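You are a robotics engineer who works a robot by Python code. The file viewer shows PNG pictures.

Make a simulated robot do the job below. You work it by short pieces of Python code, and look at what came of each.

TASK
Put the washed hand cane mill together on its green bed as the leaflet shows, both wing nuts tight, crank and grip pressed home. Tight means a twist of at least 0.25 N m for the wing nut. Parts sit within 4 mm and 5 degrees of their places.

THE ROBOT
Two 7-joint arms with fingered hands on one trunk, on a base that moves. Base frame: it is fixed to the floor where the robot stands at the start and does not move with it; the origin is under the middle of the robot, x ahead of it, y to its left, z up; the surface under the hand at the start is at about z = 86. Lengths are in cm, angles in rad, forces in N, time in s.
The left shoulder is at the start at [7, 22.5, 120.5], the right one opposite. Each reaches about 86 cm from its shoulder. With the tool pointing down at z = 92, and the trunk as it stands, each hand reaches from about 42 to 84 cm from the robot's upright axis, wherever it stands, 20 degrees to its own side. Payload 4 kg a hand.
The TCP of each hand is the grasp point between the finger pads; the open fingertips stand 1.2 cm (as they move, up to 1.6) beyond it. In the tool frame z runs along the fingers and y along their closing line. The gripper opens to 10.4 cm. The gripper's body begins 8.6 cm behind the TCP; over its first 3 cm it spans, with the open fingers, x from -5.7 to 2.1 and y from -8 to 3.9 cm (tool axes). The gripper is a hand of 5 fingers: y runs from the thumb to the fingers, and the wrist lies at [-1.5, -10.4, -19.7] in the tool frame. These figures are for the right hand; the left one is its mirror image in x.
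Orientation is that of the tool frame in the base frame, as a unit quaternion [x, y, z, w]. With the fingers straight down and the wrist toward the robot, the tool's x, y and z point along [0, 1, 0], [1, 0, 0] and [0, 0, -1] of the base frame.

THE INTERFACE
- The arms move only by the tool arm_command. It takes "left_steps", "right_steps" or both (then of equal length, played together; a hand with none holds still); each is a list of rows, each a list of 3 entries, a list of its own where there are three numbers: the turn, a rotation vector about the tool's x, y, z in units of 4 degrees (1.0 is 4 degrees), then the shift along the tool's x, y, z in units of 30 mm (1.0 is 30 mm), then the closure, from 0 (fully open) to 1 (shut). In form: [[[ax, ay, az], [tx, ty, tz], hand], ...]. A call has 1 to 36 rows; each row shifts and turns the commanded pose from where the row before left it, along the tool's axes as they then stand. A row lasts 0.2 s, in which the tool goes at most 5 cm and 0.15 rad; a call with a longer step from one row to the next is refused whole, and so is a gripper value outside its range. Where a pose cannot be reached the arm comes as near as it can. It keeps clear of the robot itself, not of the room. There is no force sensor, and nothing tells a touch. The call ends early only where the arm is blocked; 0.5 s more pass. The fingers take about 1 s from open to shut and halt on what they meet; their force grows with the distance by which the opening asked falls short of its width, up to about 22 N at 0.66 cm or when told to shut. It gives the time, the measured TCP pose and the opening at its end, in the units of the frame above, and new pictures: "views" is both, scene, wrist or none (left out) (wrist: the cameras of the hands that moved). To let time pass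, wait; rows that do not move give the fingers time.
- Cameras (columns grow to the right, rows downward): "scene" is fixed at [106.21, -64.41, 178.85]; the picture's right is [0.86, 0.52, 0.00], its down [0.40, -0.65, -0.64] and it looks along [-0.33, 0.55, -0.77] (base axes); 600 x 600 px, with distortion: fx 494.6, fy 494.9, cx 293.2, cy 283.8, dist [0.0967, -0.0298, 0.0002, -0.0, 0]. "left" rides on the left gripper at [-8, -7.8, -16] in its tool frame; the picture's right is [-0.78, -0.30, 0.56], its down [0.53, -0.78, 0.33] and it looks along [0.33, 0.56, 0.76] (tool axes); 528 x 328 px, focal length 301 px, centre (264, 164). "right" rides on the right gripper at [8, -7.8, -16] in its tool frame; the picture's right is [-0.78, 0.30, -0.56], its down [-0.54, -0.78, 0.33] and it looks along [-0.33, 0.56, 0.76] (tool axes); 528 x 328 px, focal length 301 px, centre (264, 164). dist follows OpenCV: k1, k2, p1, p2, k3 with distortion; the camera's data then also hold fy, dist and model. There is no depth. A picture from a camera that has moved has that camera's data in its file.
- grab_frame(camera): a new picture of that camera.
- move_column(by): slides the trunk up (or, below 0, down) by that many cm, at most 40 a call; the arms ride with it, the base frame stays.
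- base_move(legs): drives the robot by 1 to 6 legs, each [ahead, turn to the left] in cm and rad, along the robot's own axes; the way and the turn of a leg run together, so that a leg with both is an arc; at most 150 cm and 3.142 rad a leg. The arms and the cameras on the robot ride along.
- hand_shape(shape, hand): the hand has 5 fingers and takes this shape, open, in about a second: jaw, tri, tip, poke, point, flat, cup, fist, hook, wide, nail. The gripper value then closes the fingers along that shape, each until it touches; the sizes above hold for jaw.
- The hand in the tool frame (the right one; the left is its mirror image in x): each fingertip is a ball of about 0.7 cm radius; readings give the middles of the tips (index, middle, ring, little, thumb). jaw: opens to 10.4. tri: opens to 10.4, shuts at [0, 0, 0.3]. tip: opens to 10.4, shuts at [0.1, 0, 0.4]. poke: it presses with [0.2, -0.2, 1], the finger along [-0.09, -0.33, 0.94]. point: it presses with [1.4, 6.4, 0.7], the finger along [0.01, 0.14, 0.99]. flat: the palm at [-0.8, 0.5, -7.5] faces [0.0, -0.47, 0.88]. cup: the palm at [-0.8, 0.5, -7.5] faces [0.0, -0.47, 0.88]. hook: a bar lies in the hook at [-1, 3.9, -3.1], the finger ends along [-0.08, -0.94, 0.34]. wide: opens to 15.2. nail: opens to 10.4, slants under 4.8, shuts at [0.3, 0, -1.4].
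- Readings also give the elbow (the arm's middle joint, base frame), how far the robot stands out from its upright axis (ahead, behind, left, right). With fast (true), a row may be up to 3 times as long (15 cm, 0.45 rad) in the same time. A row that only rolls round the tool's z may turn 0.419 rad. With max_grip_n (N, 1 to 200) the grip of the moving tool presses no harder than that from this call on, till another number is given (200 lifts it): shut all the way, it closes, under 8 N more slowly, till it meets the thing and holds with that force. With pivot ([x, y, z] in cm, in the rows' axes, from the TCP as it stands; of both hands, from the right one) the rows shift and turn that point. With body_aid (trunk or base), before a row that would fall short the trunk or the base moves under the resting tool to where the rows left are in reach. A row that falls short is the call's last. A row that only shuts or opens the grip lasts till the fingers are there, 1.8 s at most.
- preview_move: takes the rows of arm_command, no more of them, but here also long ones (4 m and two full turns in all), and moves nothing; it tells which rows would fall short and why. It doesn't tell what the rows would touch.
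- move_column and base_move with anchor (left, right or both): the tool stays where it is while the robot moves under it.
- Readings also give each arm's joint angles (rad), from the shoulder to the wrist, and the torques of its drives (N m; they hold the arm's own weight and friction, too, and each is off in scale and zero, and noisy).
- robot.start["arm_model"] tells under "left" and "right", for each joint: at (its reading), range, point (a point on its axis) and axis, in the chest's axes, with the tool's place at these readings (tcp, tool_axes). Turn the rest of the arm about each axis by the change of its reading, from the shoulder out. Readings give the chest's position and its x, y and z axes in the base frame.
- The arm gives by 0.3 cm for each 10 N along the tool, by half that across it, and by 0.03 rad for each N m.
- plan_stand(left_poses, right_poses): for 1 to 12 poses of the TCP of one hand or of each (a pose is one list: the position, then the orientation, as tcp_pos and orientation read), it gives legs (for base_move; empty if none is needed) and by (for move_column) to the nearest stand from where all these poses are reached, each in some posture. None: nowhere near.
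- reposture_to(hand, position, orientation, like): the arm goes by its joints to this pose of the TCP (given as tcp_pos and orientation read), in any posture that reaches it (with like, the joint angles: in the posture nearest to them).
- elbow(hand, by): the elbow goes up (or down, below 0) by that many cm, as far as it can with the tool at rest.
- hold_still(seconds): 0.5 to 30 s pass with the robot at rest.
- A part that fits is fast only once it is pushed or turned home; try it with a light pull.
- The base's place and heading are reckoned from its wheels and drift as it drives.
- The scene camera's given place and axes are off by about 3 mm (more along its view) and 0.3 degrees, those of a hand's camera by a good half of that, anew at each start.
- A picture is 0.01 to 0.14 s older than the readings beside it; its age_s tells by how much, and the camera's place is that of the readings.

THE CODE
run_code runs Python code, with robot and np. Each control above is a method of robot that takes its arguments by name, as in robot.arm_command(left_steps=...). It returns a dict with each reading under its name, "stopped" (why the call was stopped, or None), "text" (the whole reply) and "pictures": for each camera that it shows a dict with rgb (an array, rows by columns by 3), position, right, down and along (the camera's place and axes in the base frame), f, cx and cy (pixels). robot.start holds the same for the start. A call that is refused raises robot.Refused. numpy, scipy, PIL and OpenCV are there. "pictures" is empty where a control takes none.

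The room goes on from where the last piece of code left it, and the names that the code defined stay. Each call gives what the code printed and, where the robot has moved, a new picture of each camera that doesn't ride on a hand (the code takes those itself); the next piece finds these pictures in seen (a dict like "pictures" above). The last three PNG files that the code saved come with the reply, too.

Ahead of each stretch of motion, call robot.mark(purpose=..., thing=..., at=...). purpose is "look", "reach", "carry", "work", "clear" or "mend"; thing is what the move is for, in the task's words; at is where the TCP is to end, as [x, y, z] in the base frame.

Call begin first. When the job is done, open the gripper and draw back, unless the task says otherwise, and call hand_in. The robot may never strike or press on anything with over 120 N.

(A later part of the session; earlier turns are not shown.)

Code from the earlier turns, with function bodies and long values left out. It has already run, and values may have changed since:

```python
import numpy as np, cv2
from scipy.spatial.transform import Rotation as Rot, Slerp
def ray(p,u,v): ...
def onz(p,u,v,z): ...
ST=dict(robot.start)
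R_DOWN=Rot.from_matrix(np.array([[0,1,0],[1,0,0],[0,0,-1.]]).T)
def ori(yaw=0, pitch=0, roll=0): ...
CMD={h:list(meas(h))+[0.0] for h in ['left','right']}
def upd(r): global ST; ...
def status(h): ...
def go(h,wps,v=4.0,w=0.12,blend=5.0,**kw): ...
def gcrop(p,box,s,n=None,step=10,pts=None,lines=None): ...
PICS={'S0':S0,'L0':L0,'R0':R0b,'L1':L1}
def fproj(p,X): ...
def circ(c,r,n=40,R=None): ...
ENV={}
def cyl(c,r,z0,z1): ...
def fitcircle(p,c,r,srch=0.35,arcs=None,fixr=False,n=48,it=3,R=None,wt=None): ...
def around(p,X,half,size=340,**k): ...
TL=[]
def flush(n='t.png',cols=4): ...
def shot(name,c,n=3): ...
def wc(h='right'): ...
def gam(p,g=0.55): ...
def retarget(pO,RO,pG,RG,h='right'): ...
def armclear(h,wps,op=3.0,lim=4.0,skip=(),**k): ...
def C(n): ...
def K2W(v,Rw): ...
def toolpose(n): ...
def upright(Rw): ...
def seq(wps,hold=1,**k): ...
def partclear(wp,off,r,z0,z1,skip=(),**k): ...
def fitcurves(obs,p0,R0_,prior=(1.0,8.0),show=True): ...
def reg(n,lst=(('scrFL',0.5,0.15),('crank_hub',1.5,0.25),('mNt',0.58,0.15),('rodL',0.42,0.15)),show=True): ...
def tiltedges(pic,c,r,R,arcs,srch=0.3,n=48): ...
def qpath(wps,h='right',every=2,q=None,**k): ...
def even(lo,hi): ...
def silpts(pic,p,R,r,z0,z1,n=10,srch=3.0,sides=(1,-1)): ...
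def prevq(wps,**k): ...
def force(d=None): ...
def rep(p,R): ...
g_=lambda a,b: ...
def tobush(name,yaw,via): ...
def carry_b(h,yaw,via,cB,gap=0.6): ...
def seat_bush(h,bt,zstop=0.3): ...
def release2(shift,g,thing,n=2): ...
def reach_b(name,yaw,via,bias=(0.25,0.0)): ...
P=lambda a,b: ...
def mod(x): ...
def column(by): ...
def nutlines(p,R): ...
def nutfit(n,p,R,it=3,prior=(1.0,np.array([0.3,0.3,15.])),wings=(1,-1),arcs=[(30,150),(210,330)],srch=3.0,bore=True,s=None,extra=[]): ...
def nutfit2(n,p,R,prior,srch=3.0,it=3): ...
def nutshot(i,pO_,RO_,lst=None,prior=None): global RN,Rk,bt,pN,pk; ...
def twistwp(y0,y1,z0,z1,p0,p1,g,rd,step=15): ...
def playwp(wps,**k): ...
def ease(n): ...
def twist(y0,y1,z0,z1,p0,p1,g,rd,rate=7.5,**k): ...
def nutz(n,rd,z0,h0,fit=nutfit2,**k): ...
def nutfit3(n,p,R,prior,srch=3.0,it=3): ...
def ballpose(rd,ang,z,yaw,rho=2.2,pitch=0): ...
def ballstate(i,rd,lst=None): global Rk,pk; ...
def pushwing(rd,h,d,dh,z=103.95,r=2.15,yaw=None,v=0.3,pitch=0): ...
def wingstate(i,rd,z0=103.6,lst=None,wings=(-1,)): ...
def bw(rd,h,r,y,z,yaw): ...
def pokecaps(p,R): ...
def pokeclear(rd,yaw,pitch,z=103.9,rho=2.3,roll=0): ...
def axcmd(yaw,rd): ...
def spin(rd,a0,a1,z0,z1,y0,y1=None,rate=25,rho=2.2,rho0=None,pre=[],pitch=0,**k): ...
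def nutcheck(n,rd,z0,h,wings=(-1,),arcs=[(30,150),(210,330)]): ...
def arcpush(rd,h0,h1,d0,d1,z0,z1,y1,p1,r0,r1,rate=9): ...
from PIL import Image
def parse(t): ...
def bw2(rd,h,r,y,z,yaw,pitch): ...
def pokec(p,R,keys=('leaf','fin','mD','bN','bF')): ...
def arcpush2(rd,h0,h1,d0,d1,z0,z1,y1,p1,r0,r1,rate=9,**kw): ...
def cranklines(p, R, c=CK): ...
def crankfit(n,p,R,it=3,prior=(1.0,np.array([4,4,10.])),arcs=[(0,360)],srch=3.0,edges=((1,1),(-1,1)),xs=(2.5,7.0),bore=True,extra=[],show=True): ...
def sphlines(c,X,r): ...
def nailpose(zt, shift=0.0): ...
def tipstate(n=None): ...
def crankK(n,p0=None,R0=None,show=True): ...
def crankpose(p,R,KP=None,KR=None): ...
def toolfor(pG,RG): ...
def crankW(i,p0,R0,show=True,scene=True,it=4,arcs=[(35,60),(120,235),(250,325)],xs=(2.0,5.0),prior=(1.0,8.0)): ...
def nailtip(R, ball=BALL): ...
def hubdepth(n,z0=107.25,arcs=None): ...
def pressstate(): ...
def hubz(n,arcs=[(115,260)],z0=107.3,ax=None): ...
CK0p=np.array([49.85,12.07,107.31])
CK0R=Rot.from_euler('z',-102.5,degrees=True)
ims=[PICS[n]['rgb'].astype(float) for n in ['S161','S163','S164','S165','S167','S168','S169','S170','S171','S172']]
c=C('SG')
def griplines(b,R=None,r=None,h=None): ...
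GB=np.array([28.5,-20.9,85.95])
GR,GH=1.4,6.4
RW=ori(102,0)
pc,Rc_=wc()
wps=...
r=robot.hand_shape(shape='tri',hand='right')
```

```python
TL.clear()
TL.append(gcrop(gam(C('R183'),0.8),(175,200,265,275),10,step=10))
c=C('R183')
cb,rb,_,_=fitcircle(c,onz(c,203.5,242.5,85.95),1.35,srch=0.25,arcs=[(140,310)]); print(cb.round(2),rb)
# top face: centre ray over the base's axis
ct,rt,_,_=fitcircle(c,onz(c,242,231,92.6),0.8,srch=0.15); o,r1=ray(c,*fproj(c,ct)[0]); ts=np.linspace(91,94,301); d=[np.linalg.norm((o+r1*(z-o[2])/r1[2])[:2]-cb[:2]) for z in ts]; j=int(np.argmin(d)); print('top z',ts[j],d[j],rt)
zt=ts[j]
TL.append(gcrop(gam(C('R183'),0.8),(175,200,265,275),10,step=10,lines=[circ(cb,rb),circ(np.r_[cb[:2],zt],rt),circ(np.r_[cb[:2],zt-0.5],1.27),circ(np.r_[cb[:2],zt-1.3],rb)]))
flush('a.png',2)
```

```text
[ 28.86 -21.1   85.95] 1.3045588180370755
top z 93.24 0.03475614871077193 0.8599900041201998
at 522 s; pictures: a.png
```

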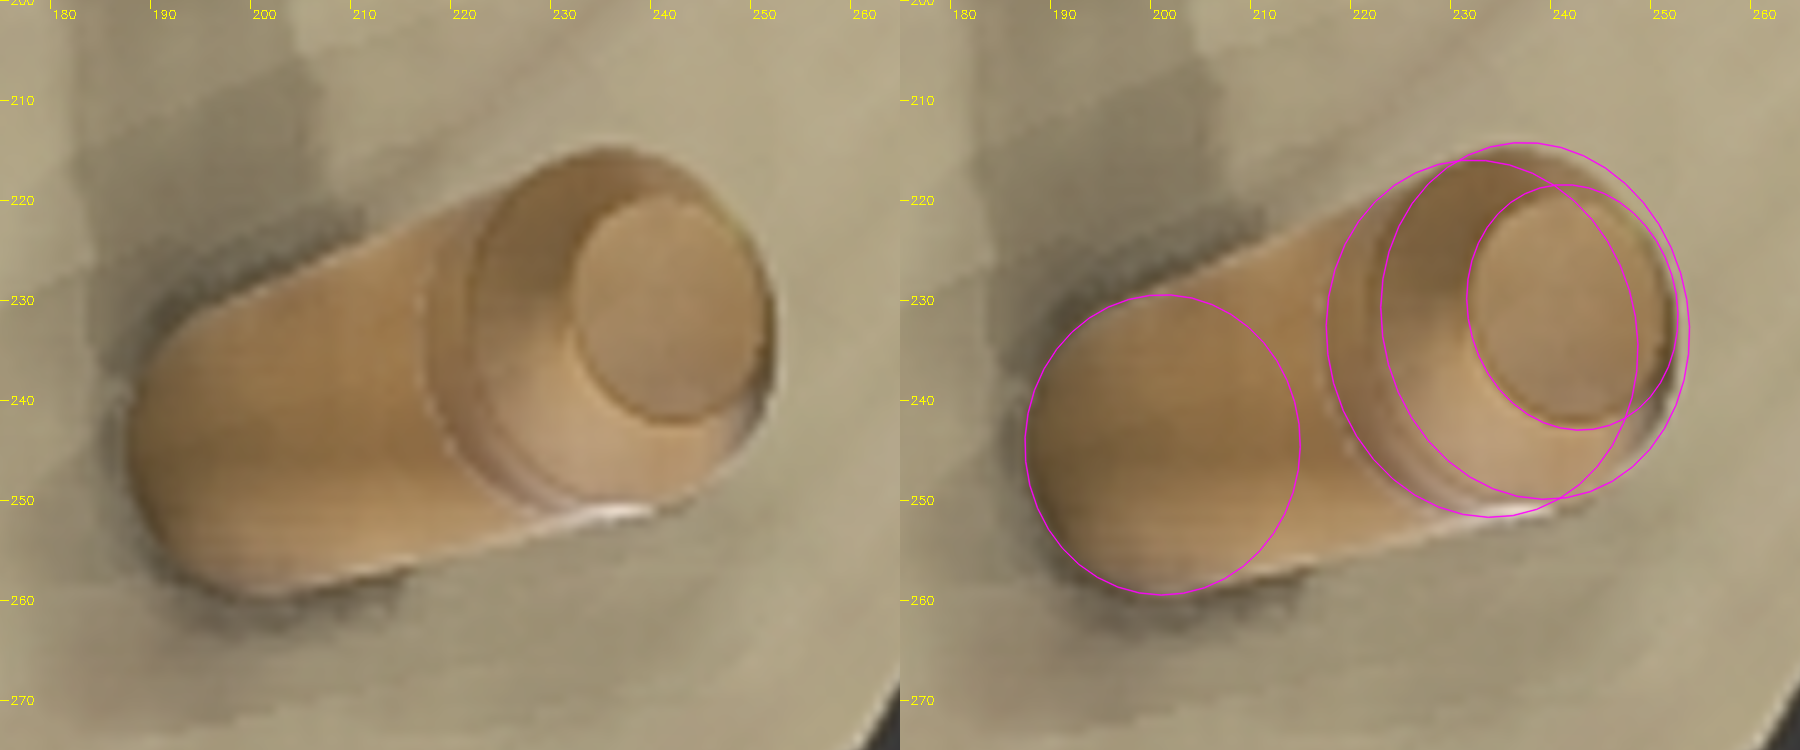

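```python
GB=np.r_[cb[:2],85.95]; GR,GH=1.3,7.25
def griplines(b,R=None):
    R=R or Rot.identity()
    return [circ(b,1.3,R=R),circ(b+R.apply([0,0,6.0]),1.3,R=R),circ(b+R.apply([0,0,GH]),0.8,R=R)]
pk,Rk=toolpose('R183'); err=pk-wc()[0]; print(err.round(2),Rk.as_euler('ZYX',degrees=True).round(2))
off=K2W(np.array([-0.08,-0.03,0]),RW); pg=np.r_[GB[:2]-off[:2],91.55]-err
wps=[(pg+[0,0,2.6],RW,0.45,1.5),(pg,RW,0.62,1.0)]
print(prevq(wps))
go('right',wps,v=1.5,blend=1,max_grip_n=200)
shot('R184','right',n=2); c=C('R184')
ct,rt,_,_=fitcircle(c,GB+[0,0,GH],0.8,srch=0.3); pk,Rk=toolpose('R184'); print('top in K',Rk.inv().apply(ct-pk).round(2),'r',rt,ST['right_fingertips'])
Image.fromarray(gcrop(c,(170,140,370,328),5,step=20,lines=griplines(np.r_[ct[:2],85.95]))).save('b.png')
```

```text
[-0.01 -0.34  0.3 ] [102.39   0.13   0.12]
ok
t=526.2 right tcp [ 29.2  -20.99  91.48] err [ 0.12 -0.38  0.23] rot err [-0.1 -0.   0.3] w 4.25
top in K [-0.08  0.02  1.65] r 0.7955277079780958 [[0.79, 2.74, 0.4], [-0.9, 2.72, 0.36], [-2.51, -0.75, -5.48], [-3.72, -0.92, -6.24], [0.03, -2.98, 0.21]]
at 526 s; pictures: scene, b.png
```

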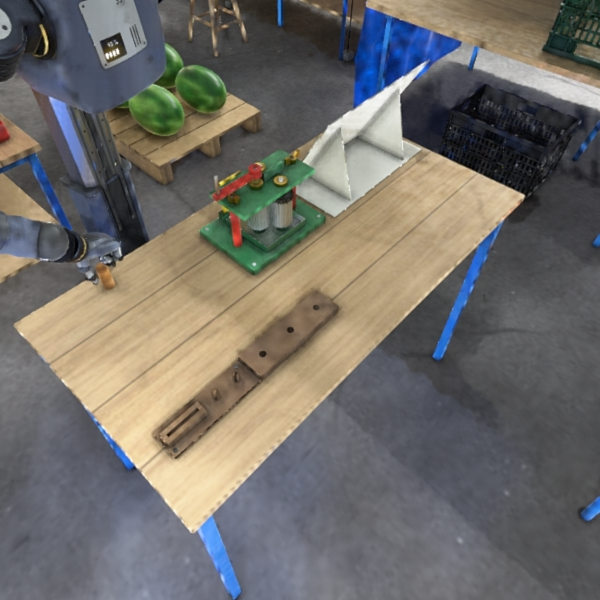

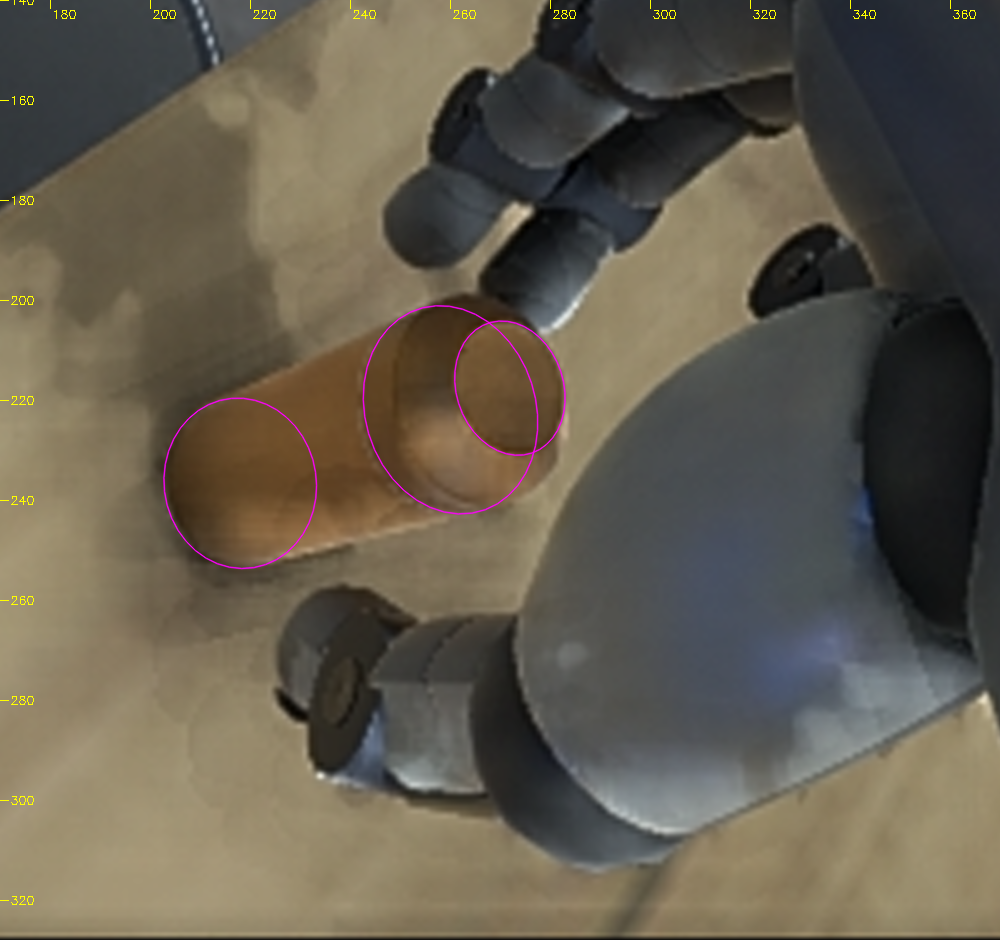

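```python
pc,Rc_=wc(); RW2=ori(102,2); G=0.85
playwp([(pc,ori(102,p_),g_) for p_,g_ in ((1,0.7),(2,0.78),(2,0.83),(2,G),(2,G),(2,G))],max_grip_n=200)
ok=even(1.8,2.6)
def gripfit(n,b,R,it=4,show=True,extra=[],prior=(1.0,6.0),zs=(0.4,4.0),arcs=None):
    for k in range(it):
        sr=4 if k==0 else 1.5; sc=0.25 if k==0 else 0.1
        cam=C(n); d=R.inv().apply(cam['position']-b); a0=np.degrees(np.arctan2(d[1],d[0]))
        obs=list(extra)+[(circ([0,0,GH],0.8,60),n,tiltedges(n,b+R.apply([0,0,GH]),0.8,R,[(0,360)],srch=sc,n=30),0.4),
             (circ([0,0,0],1.3,80),n,tiltedges(n,b,1.3,R,[(a0-75,a0+75)],srch=sc,n=48),0.5),(1.3,n,silpts(n,b,R,1.3,zs[0],zs[1],srch=sr),0.5)]
        b,R=fitcurves(obs,b,R,prior=prior,show=show and k==it-1)
    TL.append(around(gam(C(n),0.6),b+R.apply([0,0,3.5]),4.5,size=640,lines=griplines(b,R))); return b,R
if ok:
    robot.mark(purpose='carry',thing='wooden grip',at=[47.4,1.15,111.9])
    go('right',[(pc+[0.5,0,2.5],RW2,G)],v=1.5)
shot('R185','right',n=2); TL.clear()
GKb,GKR=gripfit('R185_t',np.array([-0.08-0.19,0.0,1.65-GH]),Rot.from_euler('y',2,degrees=True)); flush('a.png'); print(ST['right_grip_width'],ST['right_fingertips'])
```

```text
t=528.4 right tcp [ 29.25 -20.97  91.51] err [ 0.17 -0.36  0.26] rot err [ 0.1 -0.3  0.2] w 1.94
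even True 1.94 [[0.9, 1.61, 0.38], [-1.05, 1.59, 0.37], [-0.04, -1.65, 0.25]]
t=529.4 right tcp [ 29.72 -21.01  93.86] err [ 0.14 -0.4   0.11] rot err [ 0.  -0.5  0.5] w 2.04
pose [-0.21 -0.1  -5.62] euler zyx [ 0.7   3.36 -0.21] sd [0.02 0.02 0.07 0.36 0.18 5.23] rms [0.6, 0.6, 1.0]
2.04 [[0.96, 1.74, 0.37], [-1.05, 1.59, 0.37], [-2.52, -0.34, -6.61], [-3.65, -0.59, -7.03], [-0.04, -1.65, 0.25]]
at 529 s; pictures: scene, a.png
```

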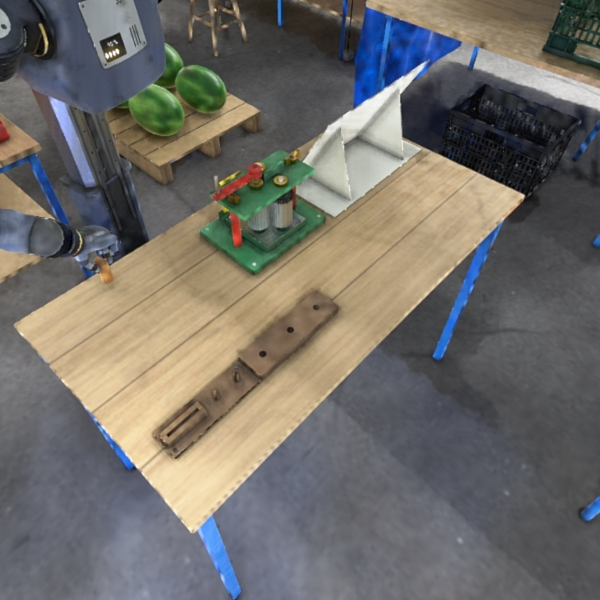

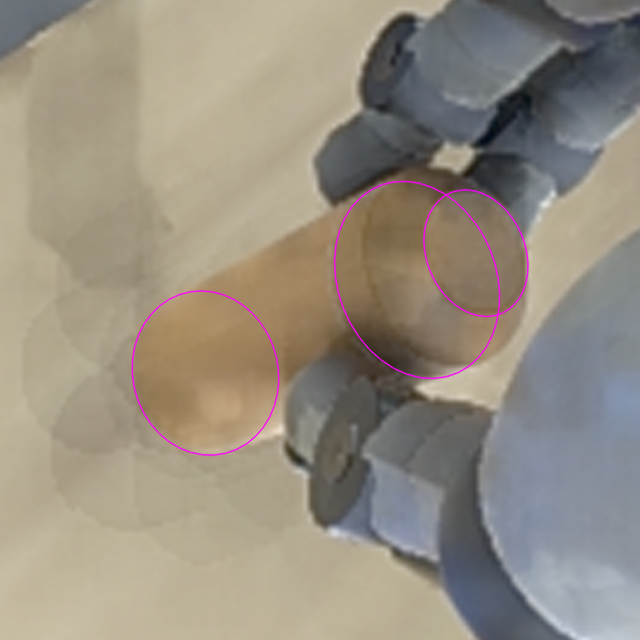

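```python
def gripfit(n,b,R,it=4,show=True,extra=[],prior=(1.0,6.0)):
    for k in range(it):
        sr=4 if k==0 else 1.5; sc=0.25 if k==0 else 0.1
        cam=C(n); d=R.inv().apply(cam['position']-b); a0=np.degrees(np.arctan2(d[1],d[0]))
        sp=[silpts(n,b,R,1.3,0.4,4.3,srch=sr,sides=(sg,)) for sg in (1,-1)]; sgU=1 if sp[0][:,1].mean()<sp[1][:,1].mean() else -1
        obs=list(extra)+[(circ([0,0,GH],0.8,60),n,tiltedges(n,b+R.apply([0,0,GH]),0.8,R,[(0,360)],srch=sc,n=30),0.4),
             (circ([0,0,0],1.3,80),n,tiltedges(n,b,1.3,R,[(a0-75,a0+75)],srch=sc,n=48),0.5),(1.3,n,silpts(n,b,R,1.3,0.4,4.3,srch=sr,sides=(sgU,)),0.5),(1.3,n,silpts(n,b,R,1.3,0.2,1.4,n=4,srch=sr,sides=(-sgU,)),0.5)]
        b,R=fitcurves(obs,b,R,prior=prior,show=show and k==it-1)
    TL.append(around(gam(C(n),0.6),b+R.apply([0,0,3.5]),4.5,size=640,lines=griplines(b,R))); return b,R
GKb,GKR=gripfit('R185_t',GKb,GKR); TL.clear()
PIN=CK0p+CK0R.apply([11.18,0,5.98-2.0]); print(PIN)
Rk=Rot.from_euler('z',102,degrees=True)*GKR.inv()*Rot.from_euler('z',GKR.as_euler('ZYX')[0]); RH=Rk*R_DOWN
pH=PIN+[0,0,1.0]-Rk.apply(GKb)-np.array([-0.2,-0.15,0.15]); print(pH,Rk.as_euler('ZYX',degrees=True))
pc,Rc_=wc()
wps=[(np.array([38,-21,102.]),RW2,G),(np.array([47.5,-11,116.5]),RH,G),(pH+[0,-1,0.9],RH,G,2.5),(pH,RH,G,1.0)]
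if prevq(wps)=='ok':
    partclear(wps,np.array([0,0,5.6]),1.3,0,7,skip=('grip',)); go('right',wps,v=4,w=0.13)
    shot('R186','right',n=2); shot('S186','scene')
    pk,Rk=toolpose('R186'); gb,gR=pk+Rk.apply(GKb),Rk*GKR
    Image.fromarray(gcrop(gam(C('R186'),0.8),(0,0,528,328),3,step=50,lines=cranklines(CK0p,CK0R)+griplines(gb,gR))).save('b.png')
    Image.fromarray(around(gam(C('S186'),0.8),PIN,10,size=800,lines=cranklines(CK0p,CK0R)+griplines(gb,gR))).save('c.png')
else: print(prevq(wps))
```

```text
pose [-0.21 -0.1  -5.6 ] euler zyx [ 0.43  3.33 -0.25] sd [0.02 0.02 0.07 0.36 0.18 5.22] rms [0.6, 0.6, 0.5, 0.2]
[ 47.43020512   1.15501064 111.29      ]
[ 47.58442223   1.17966231 117.74679144] [101.98554191  -3.32638795   0.24917356]
part clearance {}
t=533.0 right tcp [ 47.89   1.09 117.86] err [ 0.11 -0.22  0.11] rot err [ 0.3 -0.   0.6] w 2.10
at 533 s; pictures: scene, b.png, c.png
```

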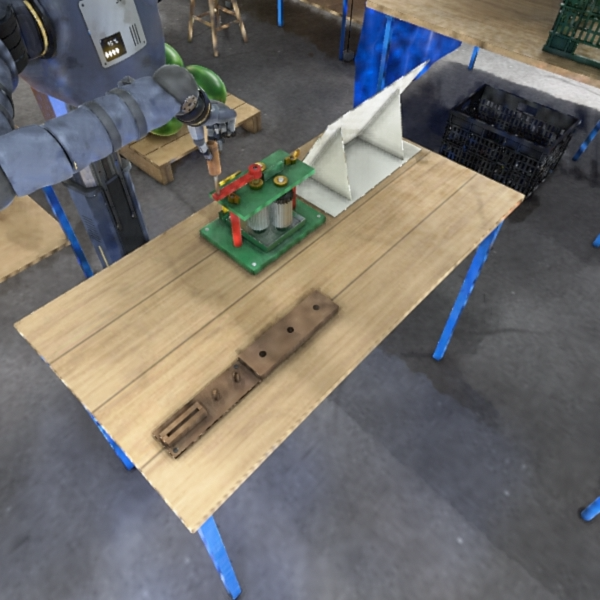

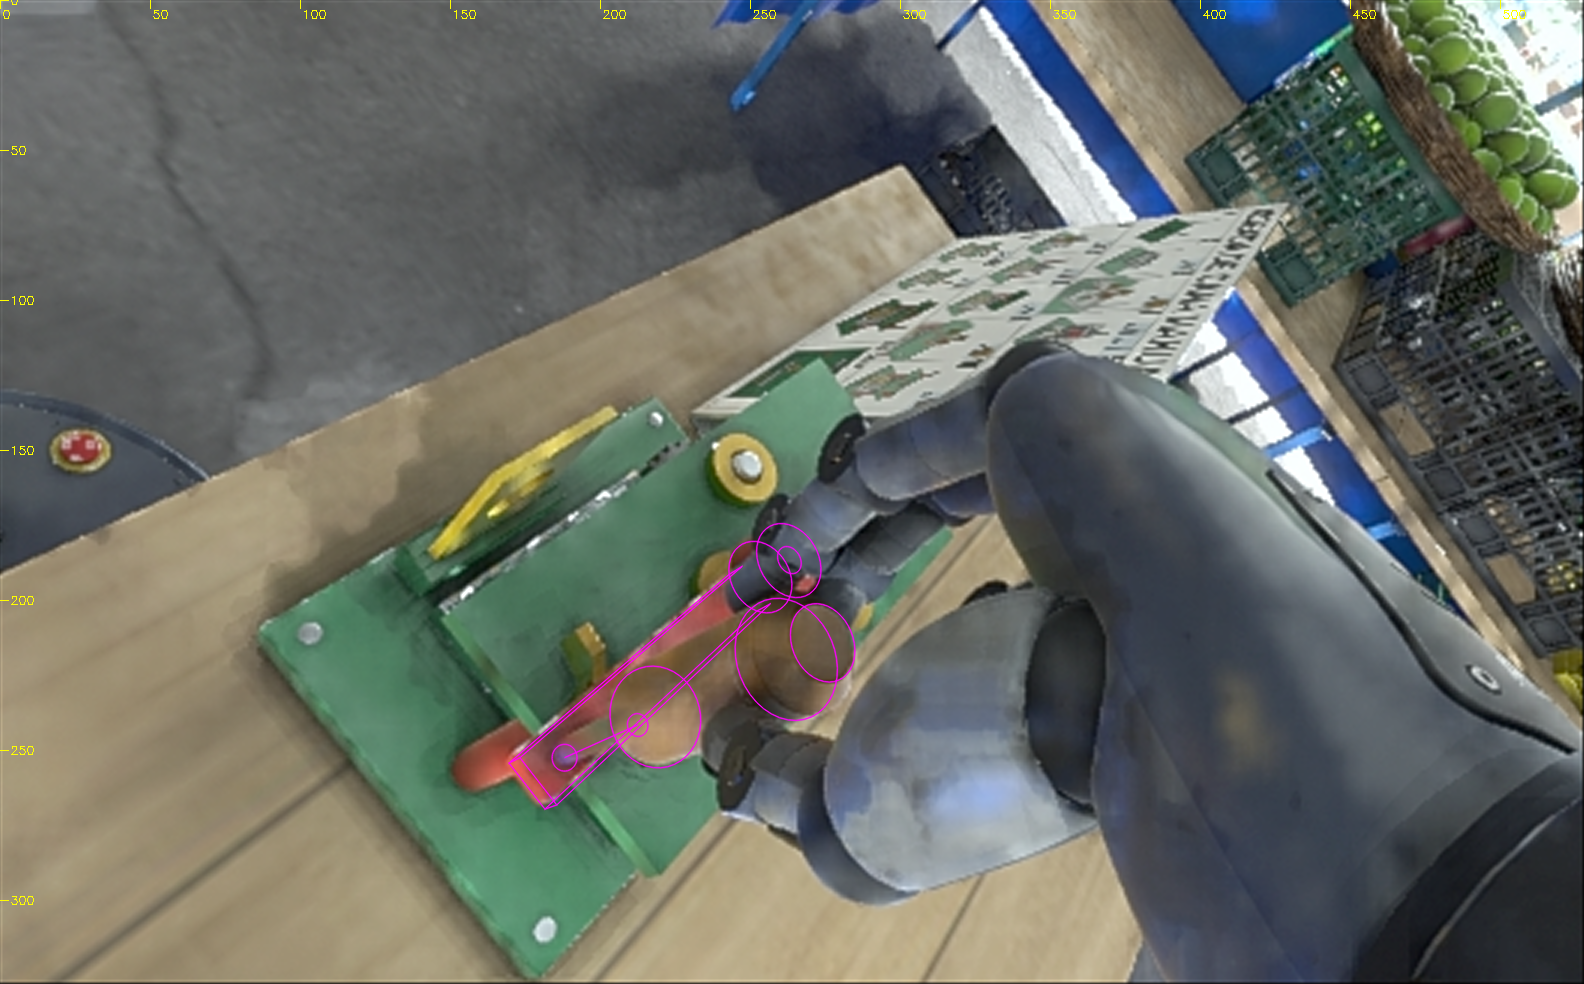

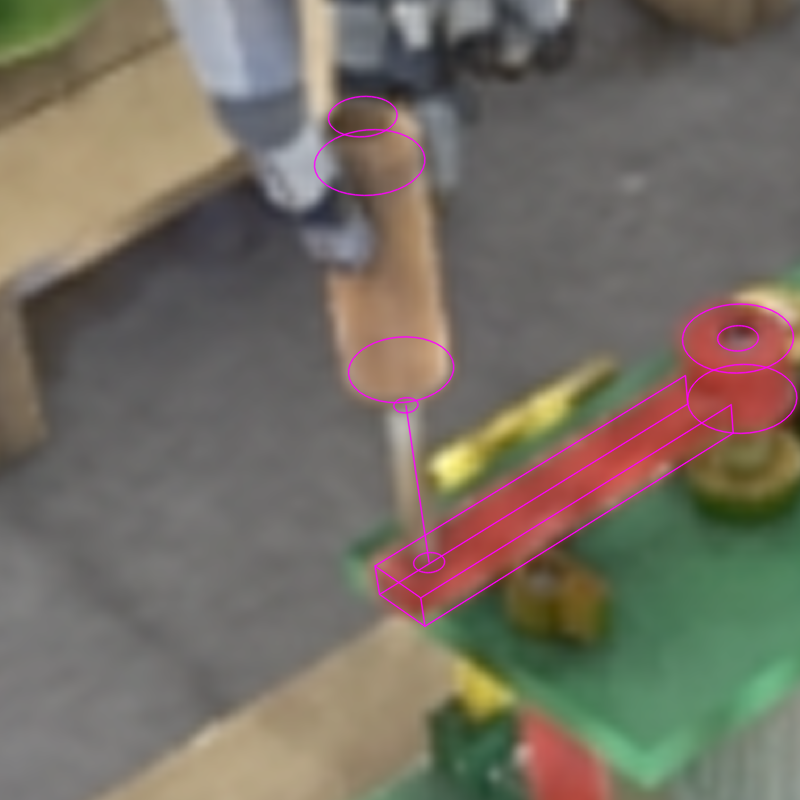

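```python
TL.clear()
reg('R186',lst=(('scrNL',0.5,0.3),('scrNR',0.5,0.25),('scrFR',0.5,0.25),('mNt',0.58,0.2)),show=False)
pk,Rk=toolpose('R186'); print('err',(pk-wc()[0]).round(2))
gb,gR=gripfit('R186',pk+Rk.apply(GKb),Rk*GKR)
TL.append(gcrop(gam(C('R186'),0.7),(165,222,221,278),11.43,step=10))
TL.append(gcrop(gam(C('R186'),0.7),(165,222,221,278),11.43,step=10,lines=cranklines(CK0p,CK0R)+[circ(PIN-[0,0,z],0.4) for z in (2,3.5)]))
flush('a.png',3)
```

```text
scrNL R186 [43.31 28.61 88.03] r 0.46 rms 0.012
scrNR R186 [38.21  5.04 88.  ] r 0.50 rms 0.009
scrFR R186 [55.52  1.27 88.  ] r 0.52 rms 0.014
mNt R186 [ 47.1   17.67 103.5 ] r 0.59 rms 0.011
  big L0 gear3_old [-2.  -0.2]
  big R45 mFt [-1.  -0.8]
  big R55 mDt [ 0.7 -0.9]
cost 185.9 n 651 {'scene': [-0.13, 0.06, 0.79, 0.19, -0.19, 0.14], 'left': [0.04, -0.07, -0.06, 0.15, -0.12, -0.03], 'right': [0.01, -0.2, -0.08, -0.06, -0.11, -0.34]} {'B': [-0.14, -0.08, -0.05], 'M': [-0.21, -0.04, 0.0], 'B2': [-0.18, 0.0, -0.11], 'C': [-0.12, -0.04, -0.18], 'M2': [-0.18, -0.03, -0.17]}
err [-0.15 -0.24  0.19]
pose [ 47.44   1.15 112.24] euler zyx [107.62  -0.61   0.41] sd [0.02 0.03 0.07 0.22 0.16 5.09] rms [0.8, 0.6, 0.5, 0.2]
at 533 s; pictures: a.png
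```

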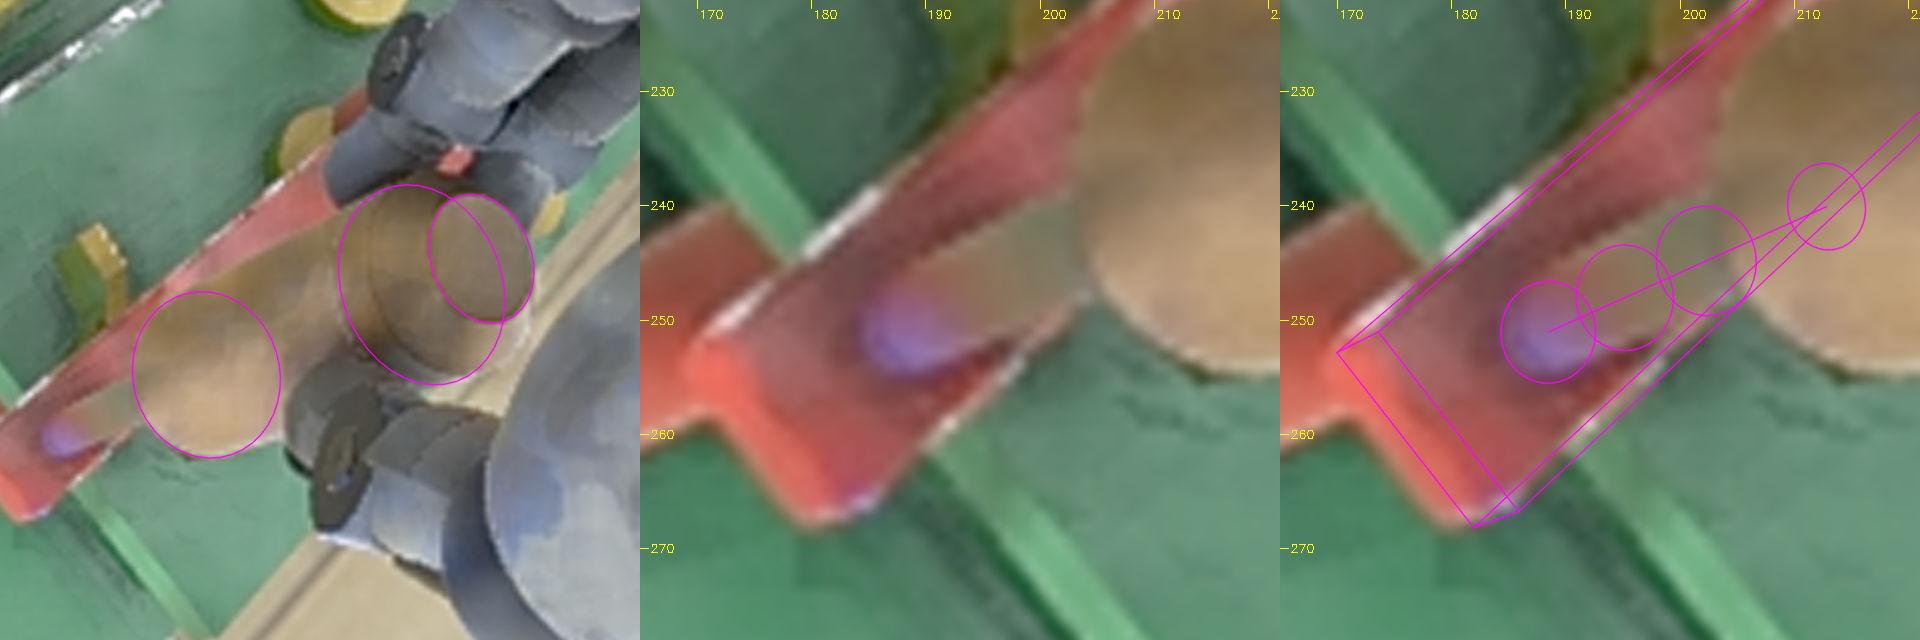

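```python
PIN=np.array([47.37,1.18,111.29])
Q=upright(gR)*gR.inv()
pN,RN=retarget(gb,gR,PIN+[0,0,0.35],Q*gR); print(pN-wc()[0])
seq([(pN,RN,G,0.6),(pN-[0,0,1.15],RN,G,0.4)],v=0.6)
print(force()[:2],ST['right_grip_width'],ST['right_fingertips'])
shot('R187','right',n=2); shot('S187','scene')
reg('R187',lst=(('scrNR',0.5,0.25),('scrFR',0.5,0.25),('mNt',0.58,0.2)),show=False)
pk0,Rk0=toolpose('R186'); pk,Rk=toolpose('R187'); Q=Rk*Rk0.inv()
gb2,gR2=gripfit('R187',pk+Q.apply(gb-pk0),Q*gR); print('bottom rel pin top',(gb2-PIN).round(2),'expected',(pk+Q.apply(gb-pk0)-PIN).round(2))
TL.append(around(gam(C('S187'),0.8),PIN,8,size=640,lines=griplines(gb2,gR2))); flush('a.png',3)
```

```text
[-0.12308728  0.07696389 -0.6025405 ]
t=534.5 right tcp [ 47.78   1.15 116.17] err [ 0.13 -0.24  0.18] rot err [-0.  -0.2  0.5] w 2.10
(-0.3, array([-0. ,  0.7, -1.1])) 2.1 [[0.88, 1.52, 0.29], [-0.74, 1.66, 0.31], [-2.52, -0.34, -6.61], [-3.65, -0.59, -7.03], [0.15, -1.65, 0.23]]
scrNR R187 [38.27  4.95 88.01] r 0.50 rms 0.006
scrFR R187 [55.55  1.13 88.  ] r 0.50 rms 0.008
mNt R187 [ 47.22  17.56 103.5 ] r 0.60 rms 0.021
  big L0 gear3_old [-2.  -0.2]
  big R45 mFt [-1.  -0.8]
  big R55 mDt [ 0.7 -0.9]
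cost 186.3 n 657 {'scene': [-0.13, 0.06, 0.79, 0.19, -0.19, 0.14], 'left': [0.04, -0.07, -0.06, 0.15, -0.13, -0.03], 'right': [0.01, -0.2, -0.08, -0.05, -0.11, -0.34]} {'B': [-0.15, -0.08, -0.05], 'M': [-0.21, -0.04, 0.0], 'B2': [-0.18, 0.01, -0.11], 'C': [-0.12, -0.04, -0.18], 'M2': [-0.18, -0.03, -0.17]}
pose [ 47.4    1.22 110.43] euler zyx [110.15   0.39   0.63] sd [0.02 0.03 0.07 0.21 0.16 5.24] rms [0.6, 0.6, 1.0, 0.5]
bottom rel pin top [ 0.03  0.04 -0.86] expected [ 0.03 -0.   -0.75]
at 535 s; pictures: scene, a.png
```

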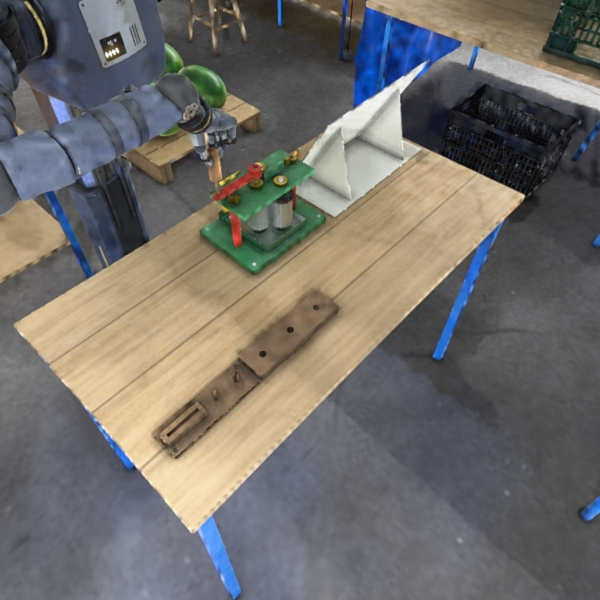

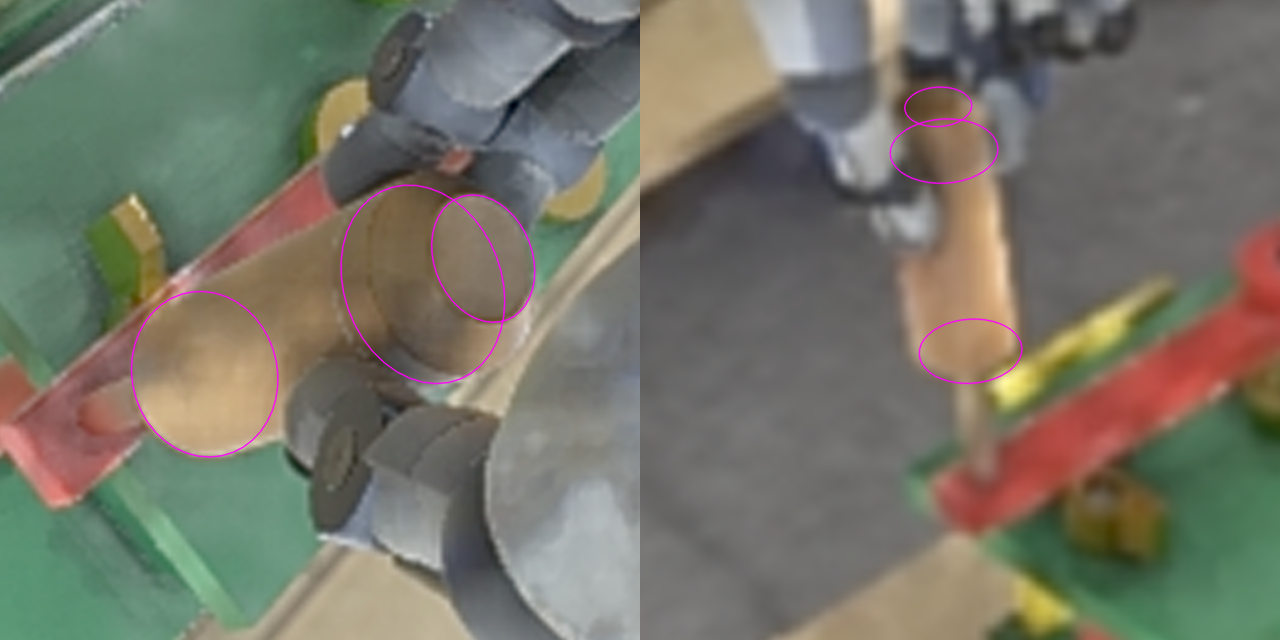

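```python
pc,Rc_=wc()
robot.mark(purpose='work',thing='wooden grip',at=[float(x) for x in pc-[0,0,4.25]])
for dz,v in ((3.5,0.9),(4.7,0.45)):
    go('right',[(pc+[-0.02,-0.02,-dz],Rc_,G)],v=v)
    f=force(); print(dz,f[:2],ST['right_grip_width'],ST['right_fingertips'][0],ST['right_fingertips'][4])
    if f[1][2]<-5: break
shot('R188','right',n=2); shot('S188','scene')
reg('R188',lst=(('scrNR',0.5,0.25),('scrFR',0.5,0.25),('mNt',0.58,0.2)),show=False)
pk0,Rk0=toolpose('R187'); pk,Rk=toolpose('R188'); Q=Rk*Rk0.inv()
gb3,gR3=gripfit('R188',pk+Q.apply(gb2-pk0),Q*gR2); print('bottom rel pin top',(gb3-PIN).round(2),'expected',(pk+Q.apply(gb2-pk0)-PIN).round(2))
TL.append(around(gam(C('S188'),0.8),PIN-[0,0,2],8,size=640,lines=griplines(gb3,gR3))); flush('a.png',3)
```

```text
t=536.0 right tcp [ 47.61   1.13 112.7 ] err [-0.02 -0.24  0.21] rot err [-0.  -0.2  0.5] w 2.10
3.5 (-1.3, array([-0.1,  0.6, -1.9])) 2.1 [0.88, 1.52, 0.29] [0.15, -1.65, 0.23]
t=537.1 right tcp [ 47.73   1.   111.66] err [ 0.1  -0.37  0.37] rot err [ 0.2 -0.2  0.5] w 2.10
4.7 (-4.0, array([ 0.2,  1.9, -6.1])) 2.1 [0.88, 1.52, 0.29] [0.15, -1.65, 0.23]
scrNR R188 [38.33  4.88 88.01] r 0.50 rms 0.008
scrFR R188 [55.65  1.06 88.  ] r 0.50 rms 0.012
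mNt R188 [ 47.27  17.55 103.5 ] r 0.56 rms 0.011
  big L0 gear3_old [-2.  -0.2]
  big R45 mFt [-1.  -0.8]
  big R55 mDt [ 0.7 -0.9]
cost 187.1 n 663 {'scene': [-0.13, 0.06, 0.79, 0.19, -0.19, 0.14], 'left': [0.03, -0.07, -0.06, 0.15, -0.13, -0.03], 'right': [0.01, -0.2, -0.07, -0.05, -0.11, -0.34]} {'B': [-0.15, -0.08, -0.05], 'M': [-0.21, -0.03, -0.0], 'B2': [-0.18, 0.01, -0.11], 'C': [-0.12, -0.04, -0.18], 'M2': [-0.18, -0.03, -0.17]}
pose [ 47.23   1.05 106.32] euler zyx [110.78  -0.37  -0.12] sd [0.02 0.03 0.07 0.22 0.17 5.19] rms [1.0, 0.6, 0.4, 0.6]
bottom rel pin top [-0.14 -0.13 -4.97] expected [-0.08 -0.02 -5.25]
at 537 s; pictures: scene, a.png
```

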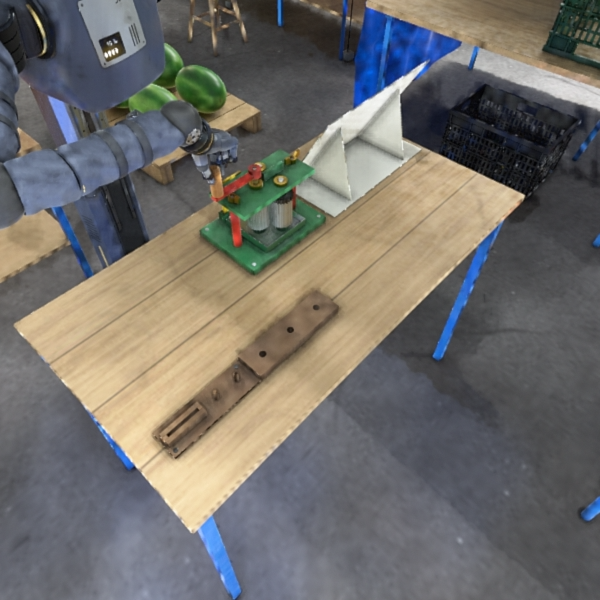

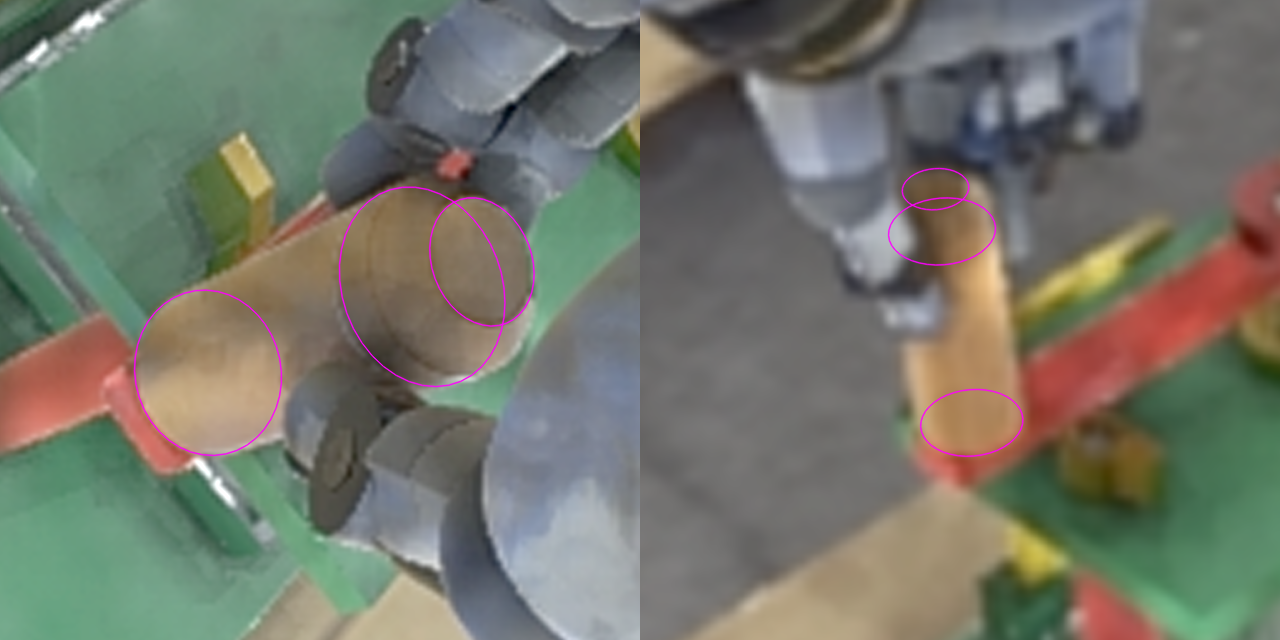

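```python
pc,Rc_=wc()
go('right',[(pc+[0.05,0.05,-0.75],Rc_,G)],v=0.4)
f=force(); print('push',f[:2],ST['right_grip_width'],ST['right_fingertips'][0],ST['right_fingertips'][4])
def gstate(i,gb,gR,j):
    shot('R%d'%i,'right',n=2); shot('S%d'%i,'scene')
    reg('R%d'%i,lst=(('scrNR',0.5,0.25),('scrFR',0.5,0.25),('mNt',0.58,0.2)),show=False)
    pk,Rk=toolpose('R%d'%i); b,R=gripfit('R%d'%i,gb,gR); top=b+R.apply([0,0,GH]); print('bottom',b.round(2),'top',top.round(2),'top in K',Rk.inv().apply(top-pk).round(2),'tcp',pk.round(2)); return b,R
gb4,gR4=gstate(189,gb3,gR3,188)
TL.append(around(gam(C('S189'),0.8),PIN-[0,0,2],8,size=640,lines=griplines(gb4,gR4)+cranklines(CK0p,CK0R))); flush('a.png',3)
```

```text
t=537.8 right tcp [ 47.67   1.2  111.2 ] err [-0.01 -0.22  0.66] rot err [ 0.3 -0.2  0.6] w 2.14
push (-6.6, array([  1.1,   4.9, -12.2])) 2.14 [0.85, 1.57, 0.37] [0.09, -1.69, 0.18]
scrNR R189 [38.32  4.96 88.01] r 0.49 rms 0.007
scrFR R189 [55.6   1.15 88.  ] r 0.51 rms 0.008
mNt R189 [ 47.2   17.56 103.5 ] r 0.57 rms 0.018
  big L0 gear3_old [-2.  -0.2]
  big R45 mFt [-1.  -0.8]
  big R55 mDt [ 0.7 -0.9]
cost 187.8 n 669 {'scene': [-0.13, 0.06, 0.79, 0.18, -0.19, 0.14], 'left': [0.03, -0.07, -0.06, 0.15, -0.12, -0.02], 'right': [0.01, -0.2, -0.08, -0.06, -0.11, -0.34]} {'B': [-0.15, -0.08, -0.05], 'M': [-0.21, -0.04, -0.0], 'B2': [-0.18, 0.01, -0.11], 'C': [-0.12, -0.04, -0.18], 'M2': [-0.18, -0.03, -0.17]}
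pose [ 47.27   1.06 106.09] euler zyx [113.71  -0.47   0.19] sd [0.02 0.03 0.06 0.2  0.15 5.15] rms [0.6, 0.6, 0.6, 0.6]
bottom [ 47.27   1.06 106.09] top [ 47.32   1.02 113.34] top in K [ 0.12 -0.08  2.09] tcp [ 47.25   0.99 111.25]
at 538 s; pictures: scene, a.png
```

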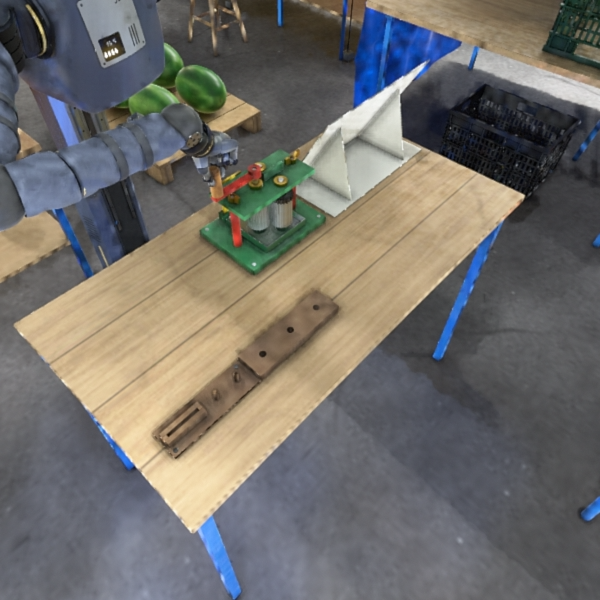

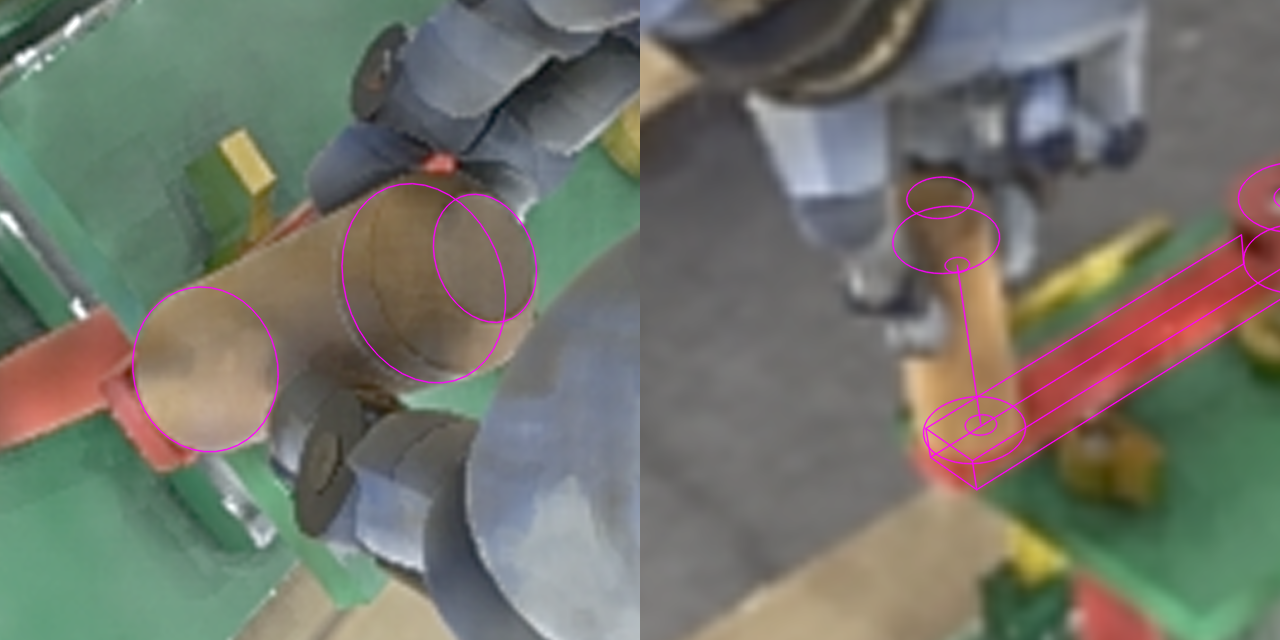

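```python
pc,Rc_=wc()
go('right',[(pc+[0.03,-0.05,1.0],Rc_,G)],v=0.4)
f=force(); print('pull',f[:2],ST['right_grip_width'],ST['right_fingertips'][0],ST['right_fingertips'][4])
gb5,gR5=gstate(190,gb4+[0,0,0.2],gR4,189)
TL.append(around(gam(C('S190'),0.8),PIN-[0,0,2],8,size=640,lines=griplines(gb5,gR5)+cranklines(CK0p,CK0R))); flush('a.png',3)
```

```text
t=538.8 right tcp [ 47.74   1.17 111.57] err [ 0.03 -0.2   0.03] rot err [0.1 0.  0.5] w 1.96
pull (1.2, array([ 0.1, -0.7,  2. ])) 1.96 [0.93, 1.75, 0.42] [0.03, -1.6, 0.2]
scrNR R190 [38.28  5.02 88.01] r 0.51 rms 0.008
scrFR R190 [55.63  1.19 88.  ] r 0.51 rms 0.007
mNt R190 [ 47.22  17.73 103.5 ] r 0.59 rms 0.013
  big L0 gear3_old [-2.  -0.2]
  big R45 mFt [-1.  -0.8]
  big R55 mDt [ 0.7 -0.9]
cost 189.3 n 675 {'scene': [-0.12, 0.07, 0.79, 0.18, -0.19, 0.14], 'left': [0.03, -0.07, -0.06, 0.15, -0.12, -0.03], 'right': [0.01, -0.21, -0.08, -0.05, -0.1, -0.34]} {'B': [-0.15, -0.08, -0.04], 'M': [-0.21, -0.03, -0.0], 'B2': [-0.18, 0.01, -0.11], 'C': [-0.12, -0.04, -0.18], 'M2': [-0.18, -0.03, -0.17]}
pose [ 47.47   1.15 106.44] euler zyx [ 1.1125e+02 -1.1000e-01  2.6000e-01] sd [0.02 0.03 0.06 0.21 0.15 5.21] rms [0.8, 0.2, 0.8, 0.5]
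bottom [ 47.47   1.15 106.44] top [ 47.51   1.15 113.69] top in K [ 0.24 -0.06  1.98] tcp [ 47.48   1.   111.7 ]
at 539 s; pictures: scene, a.png
```

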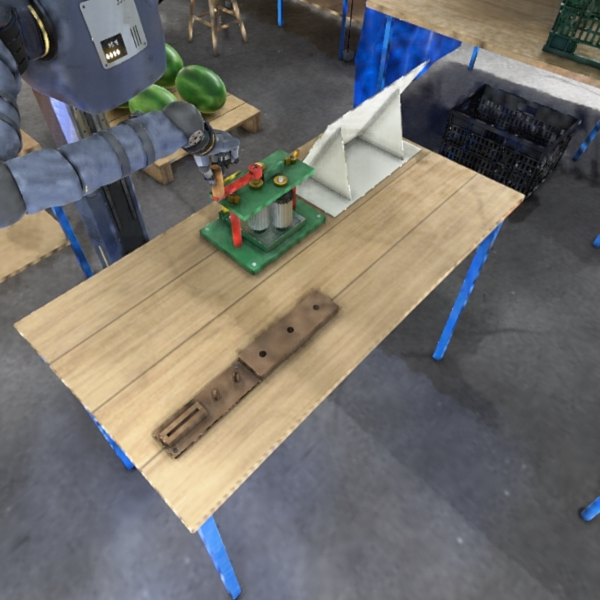

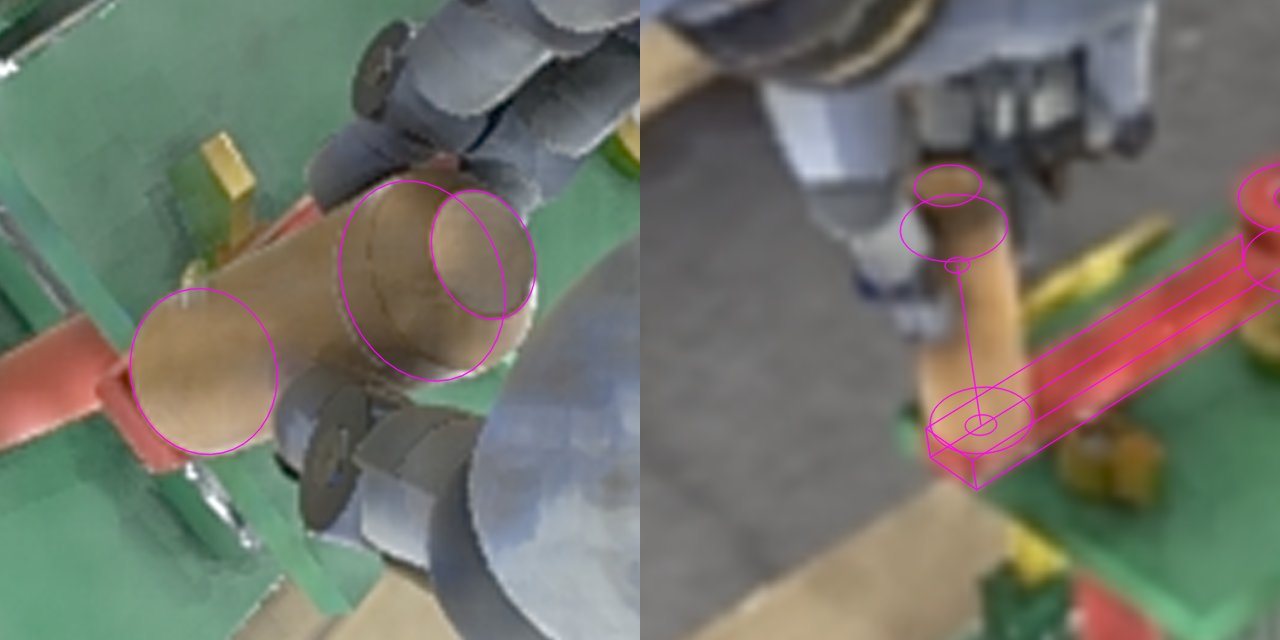

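```python
pc,Rc_=wc()
go('right',[(pc+[0,0,0.45],Rc_,G)],v=0.4)
f=force(); print('pull',f[:2],ST['right_grip_width'],ST['right_fingertips'][0],ST['right_fingertips'][4])
gb6,gR6=gstate(191,gb5+[0,0,0.2],gR5,190); TL.clear()
for n,b in (('R189',gb4),('R190',gb5),('R191',gb6)): TL.append(around(gam(C(n),0.7),b,2.6,size=640))
for n in ('S189','S190','S191'): TL.append(gcrop(gam(C(n),0.7),(200,160,265,210),9.8,step=10))
flush('a.png',3)
```

```text
t=539.7 right tcp [ 47.79   1.22 112.17] err [ 0.08 -0.15  0.18] rot err [ 0.1 -0.1  0.5] w 2.08
pull (-0.3, array([-0.3, -0.7,  0.4])) 2.08 [0.83, 1.72, 0.41] [0.07, -1.52, 0.18]
scrNR R191 [38.24  4.88 88.02] r 0.49 rms 0.009
scrFR R191 [55.48  1.12 88.  ] r 0.50 rms 0.010
mNt R191 [ 47.06  17.42 103.51] r 0.54 rms 0.011
  big L0 gear3_old [-2.  -0.2]
  big R45 mFt [-1.  -0.8]
  big R55 mDt [ 0.7 -0.9]
cost 191.4 n 681 {'scene': [-0.13, 0.07, 0.79, 0.18, -0.19, 0.14], 'left': [0.03, -0.07, -0.06, 0.15, -0.12, -0.03], 'right': [0.01, -0.2, -0.08, -0.06, -0.11, -0.34]} {'B': [-0.15, -0.08, -0.05], 'M': [-0.21, -0.04, -0.0], 'B2': [-0.18, 0.0, -0.11], 'C': [-0.12, -0.04, -0.18], 'M2': [-0.18, -0.03, -0.17]}
pose [ 47.46   1.11 106.93] euler zyx [114.5    0.62   0.18] sd [0.02 0.03 0.07 0.21 0.16 5.32] rms [1.0, 0.6, 0.7, 0.5]
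bottom [ 47.46   1.11 106.93] top [ 47.44   1.19 114.18] top in K [ 0.24 -0.04  2.02] tcp [ 47.45   1.05 112.15]
at 540 s; pictures: scene, a.png
```

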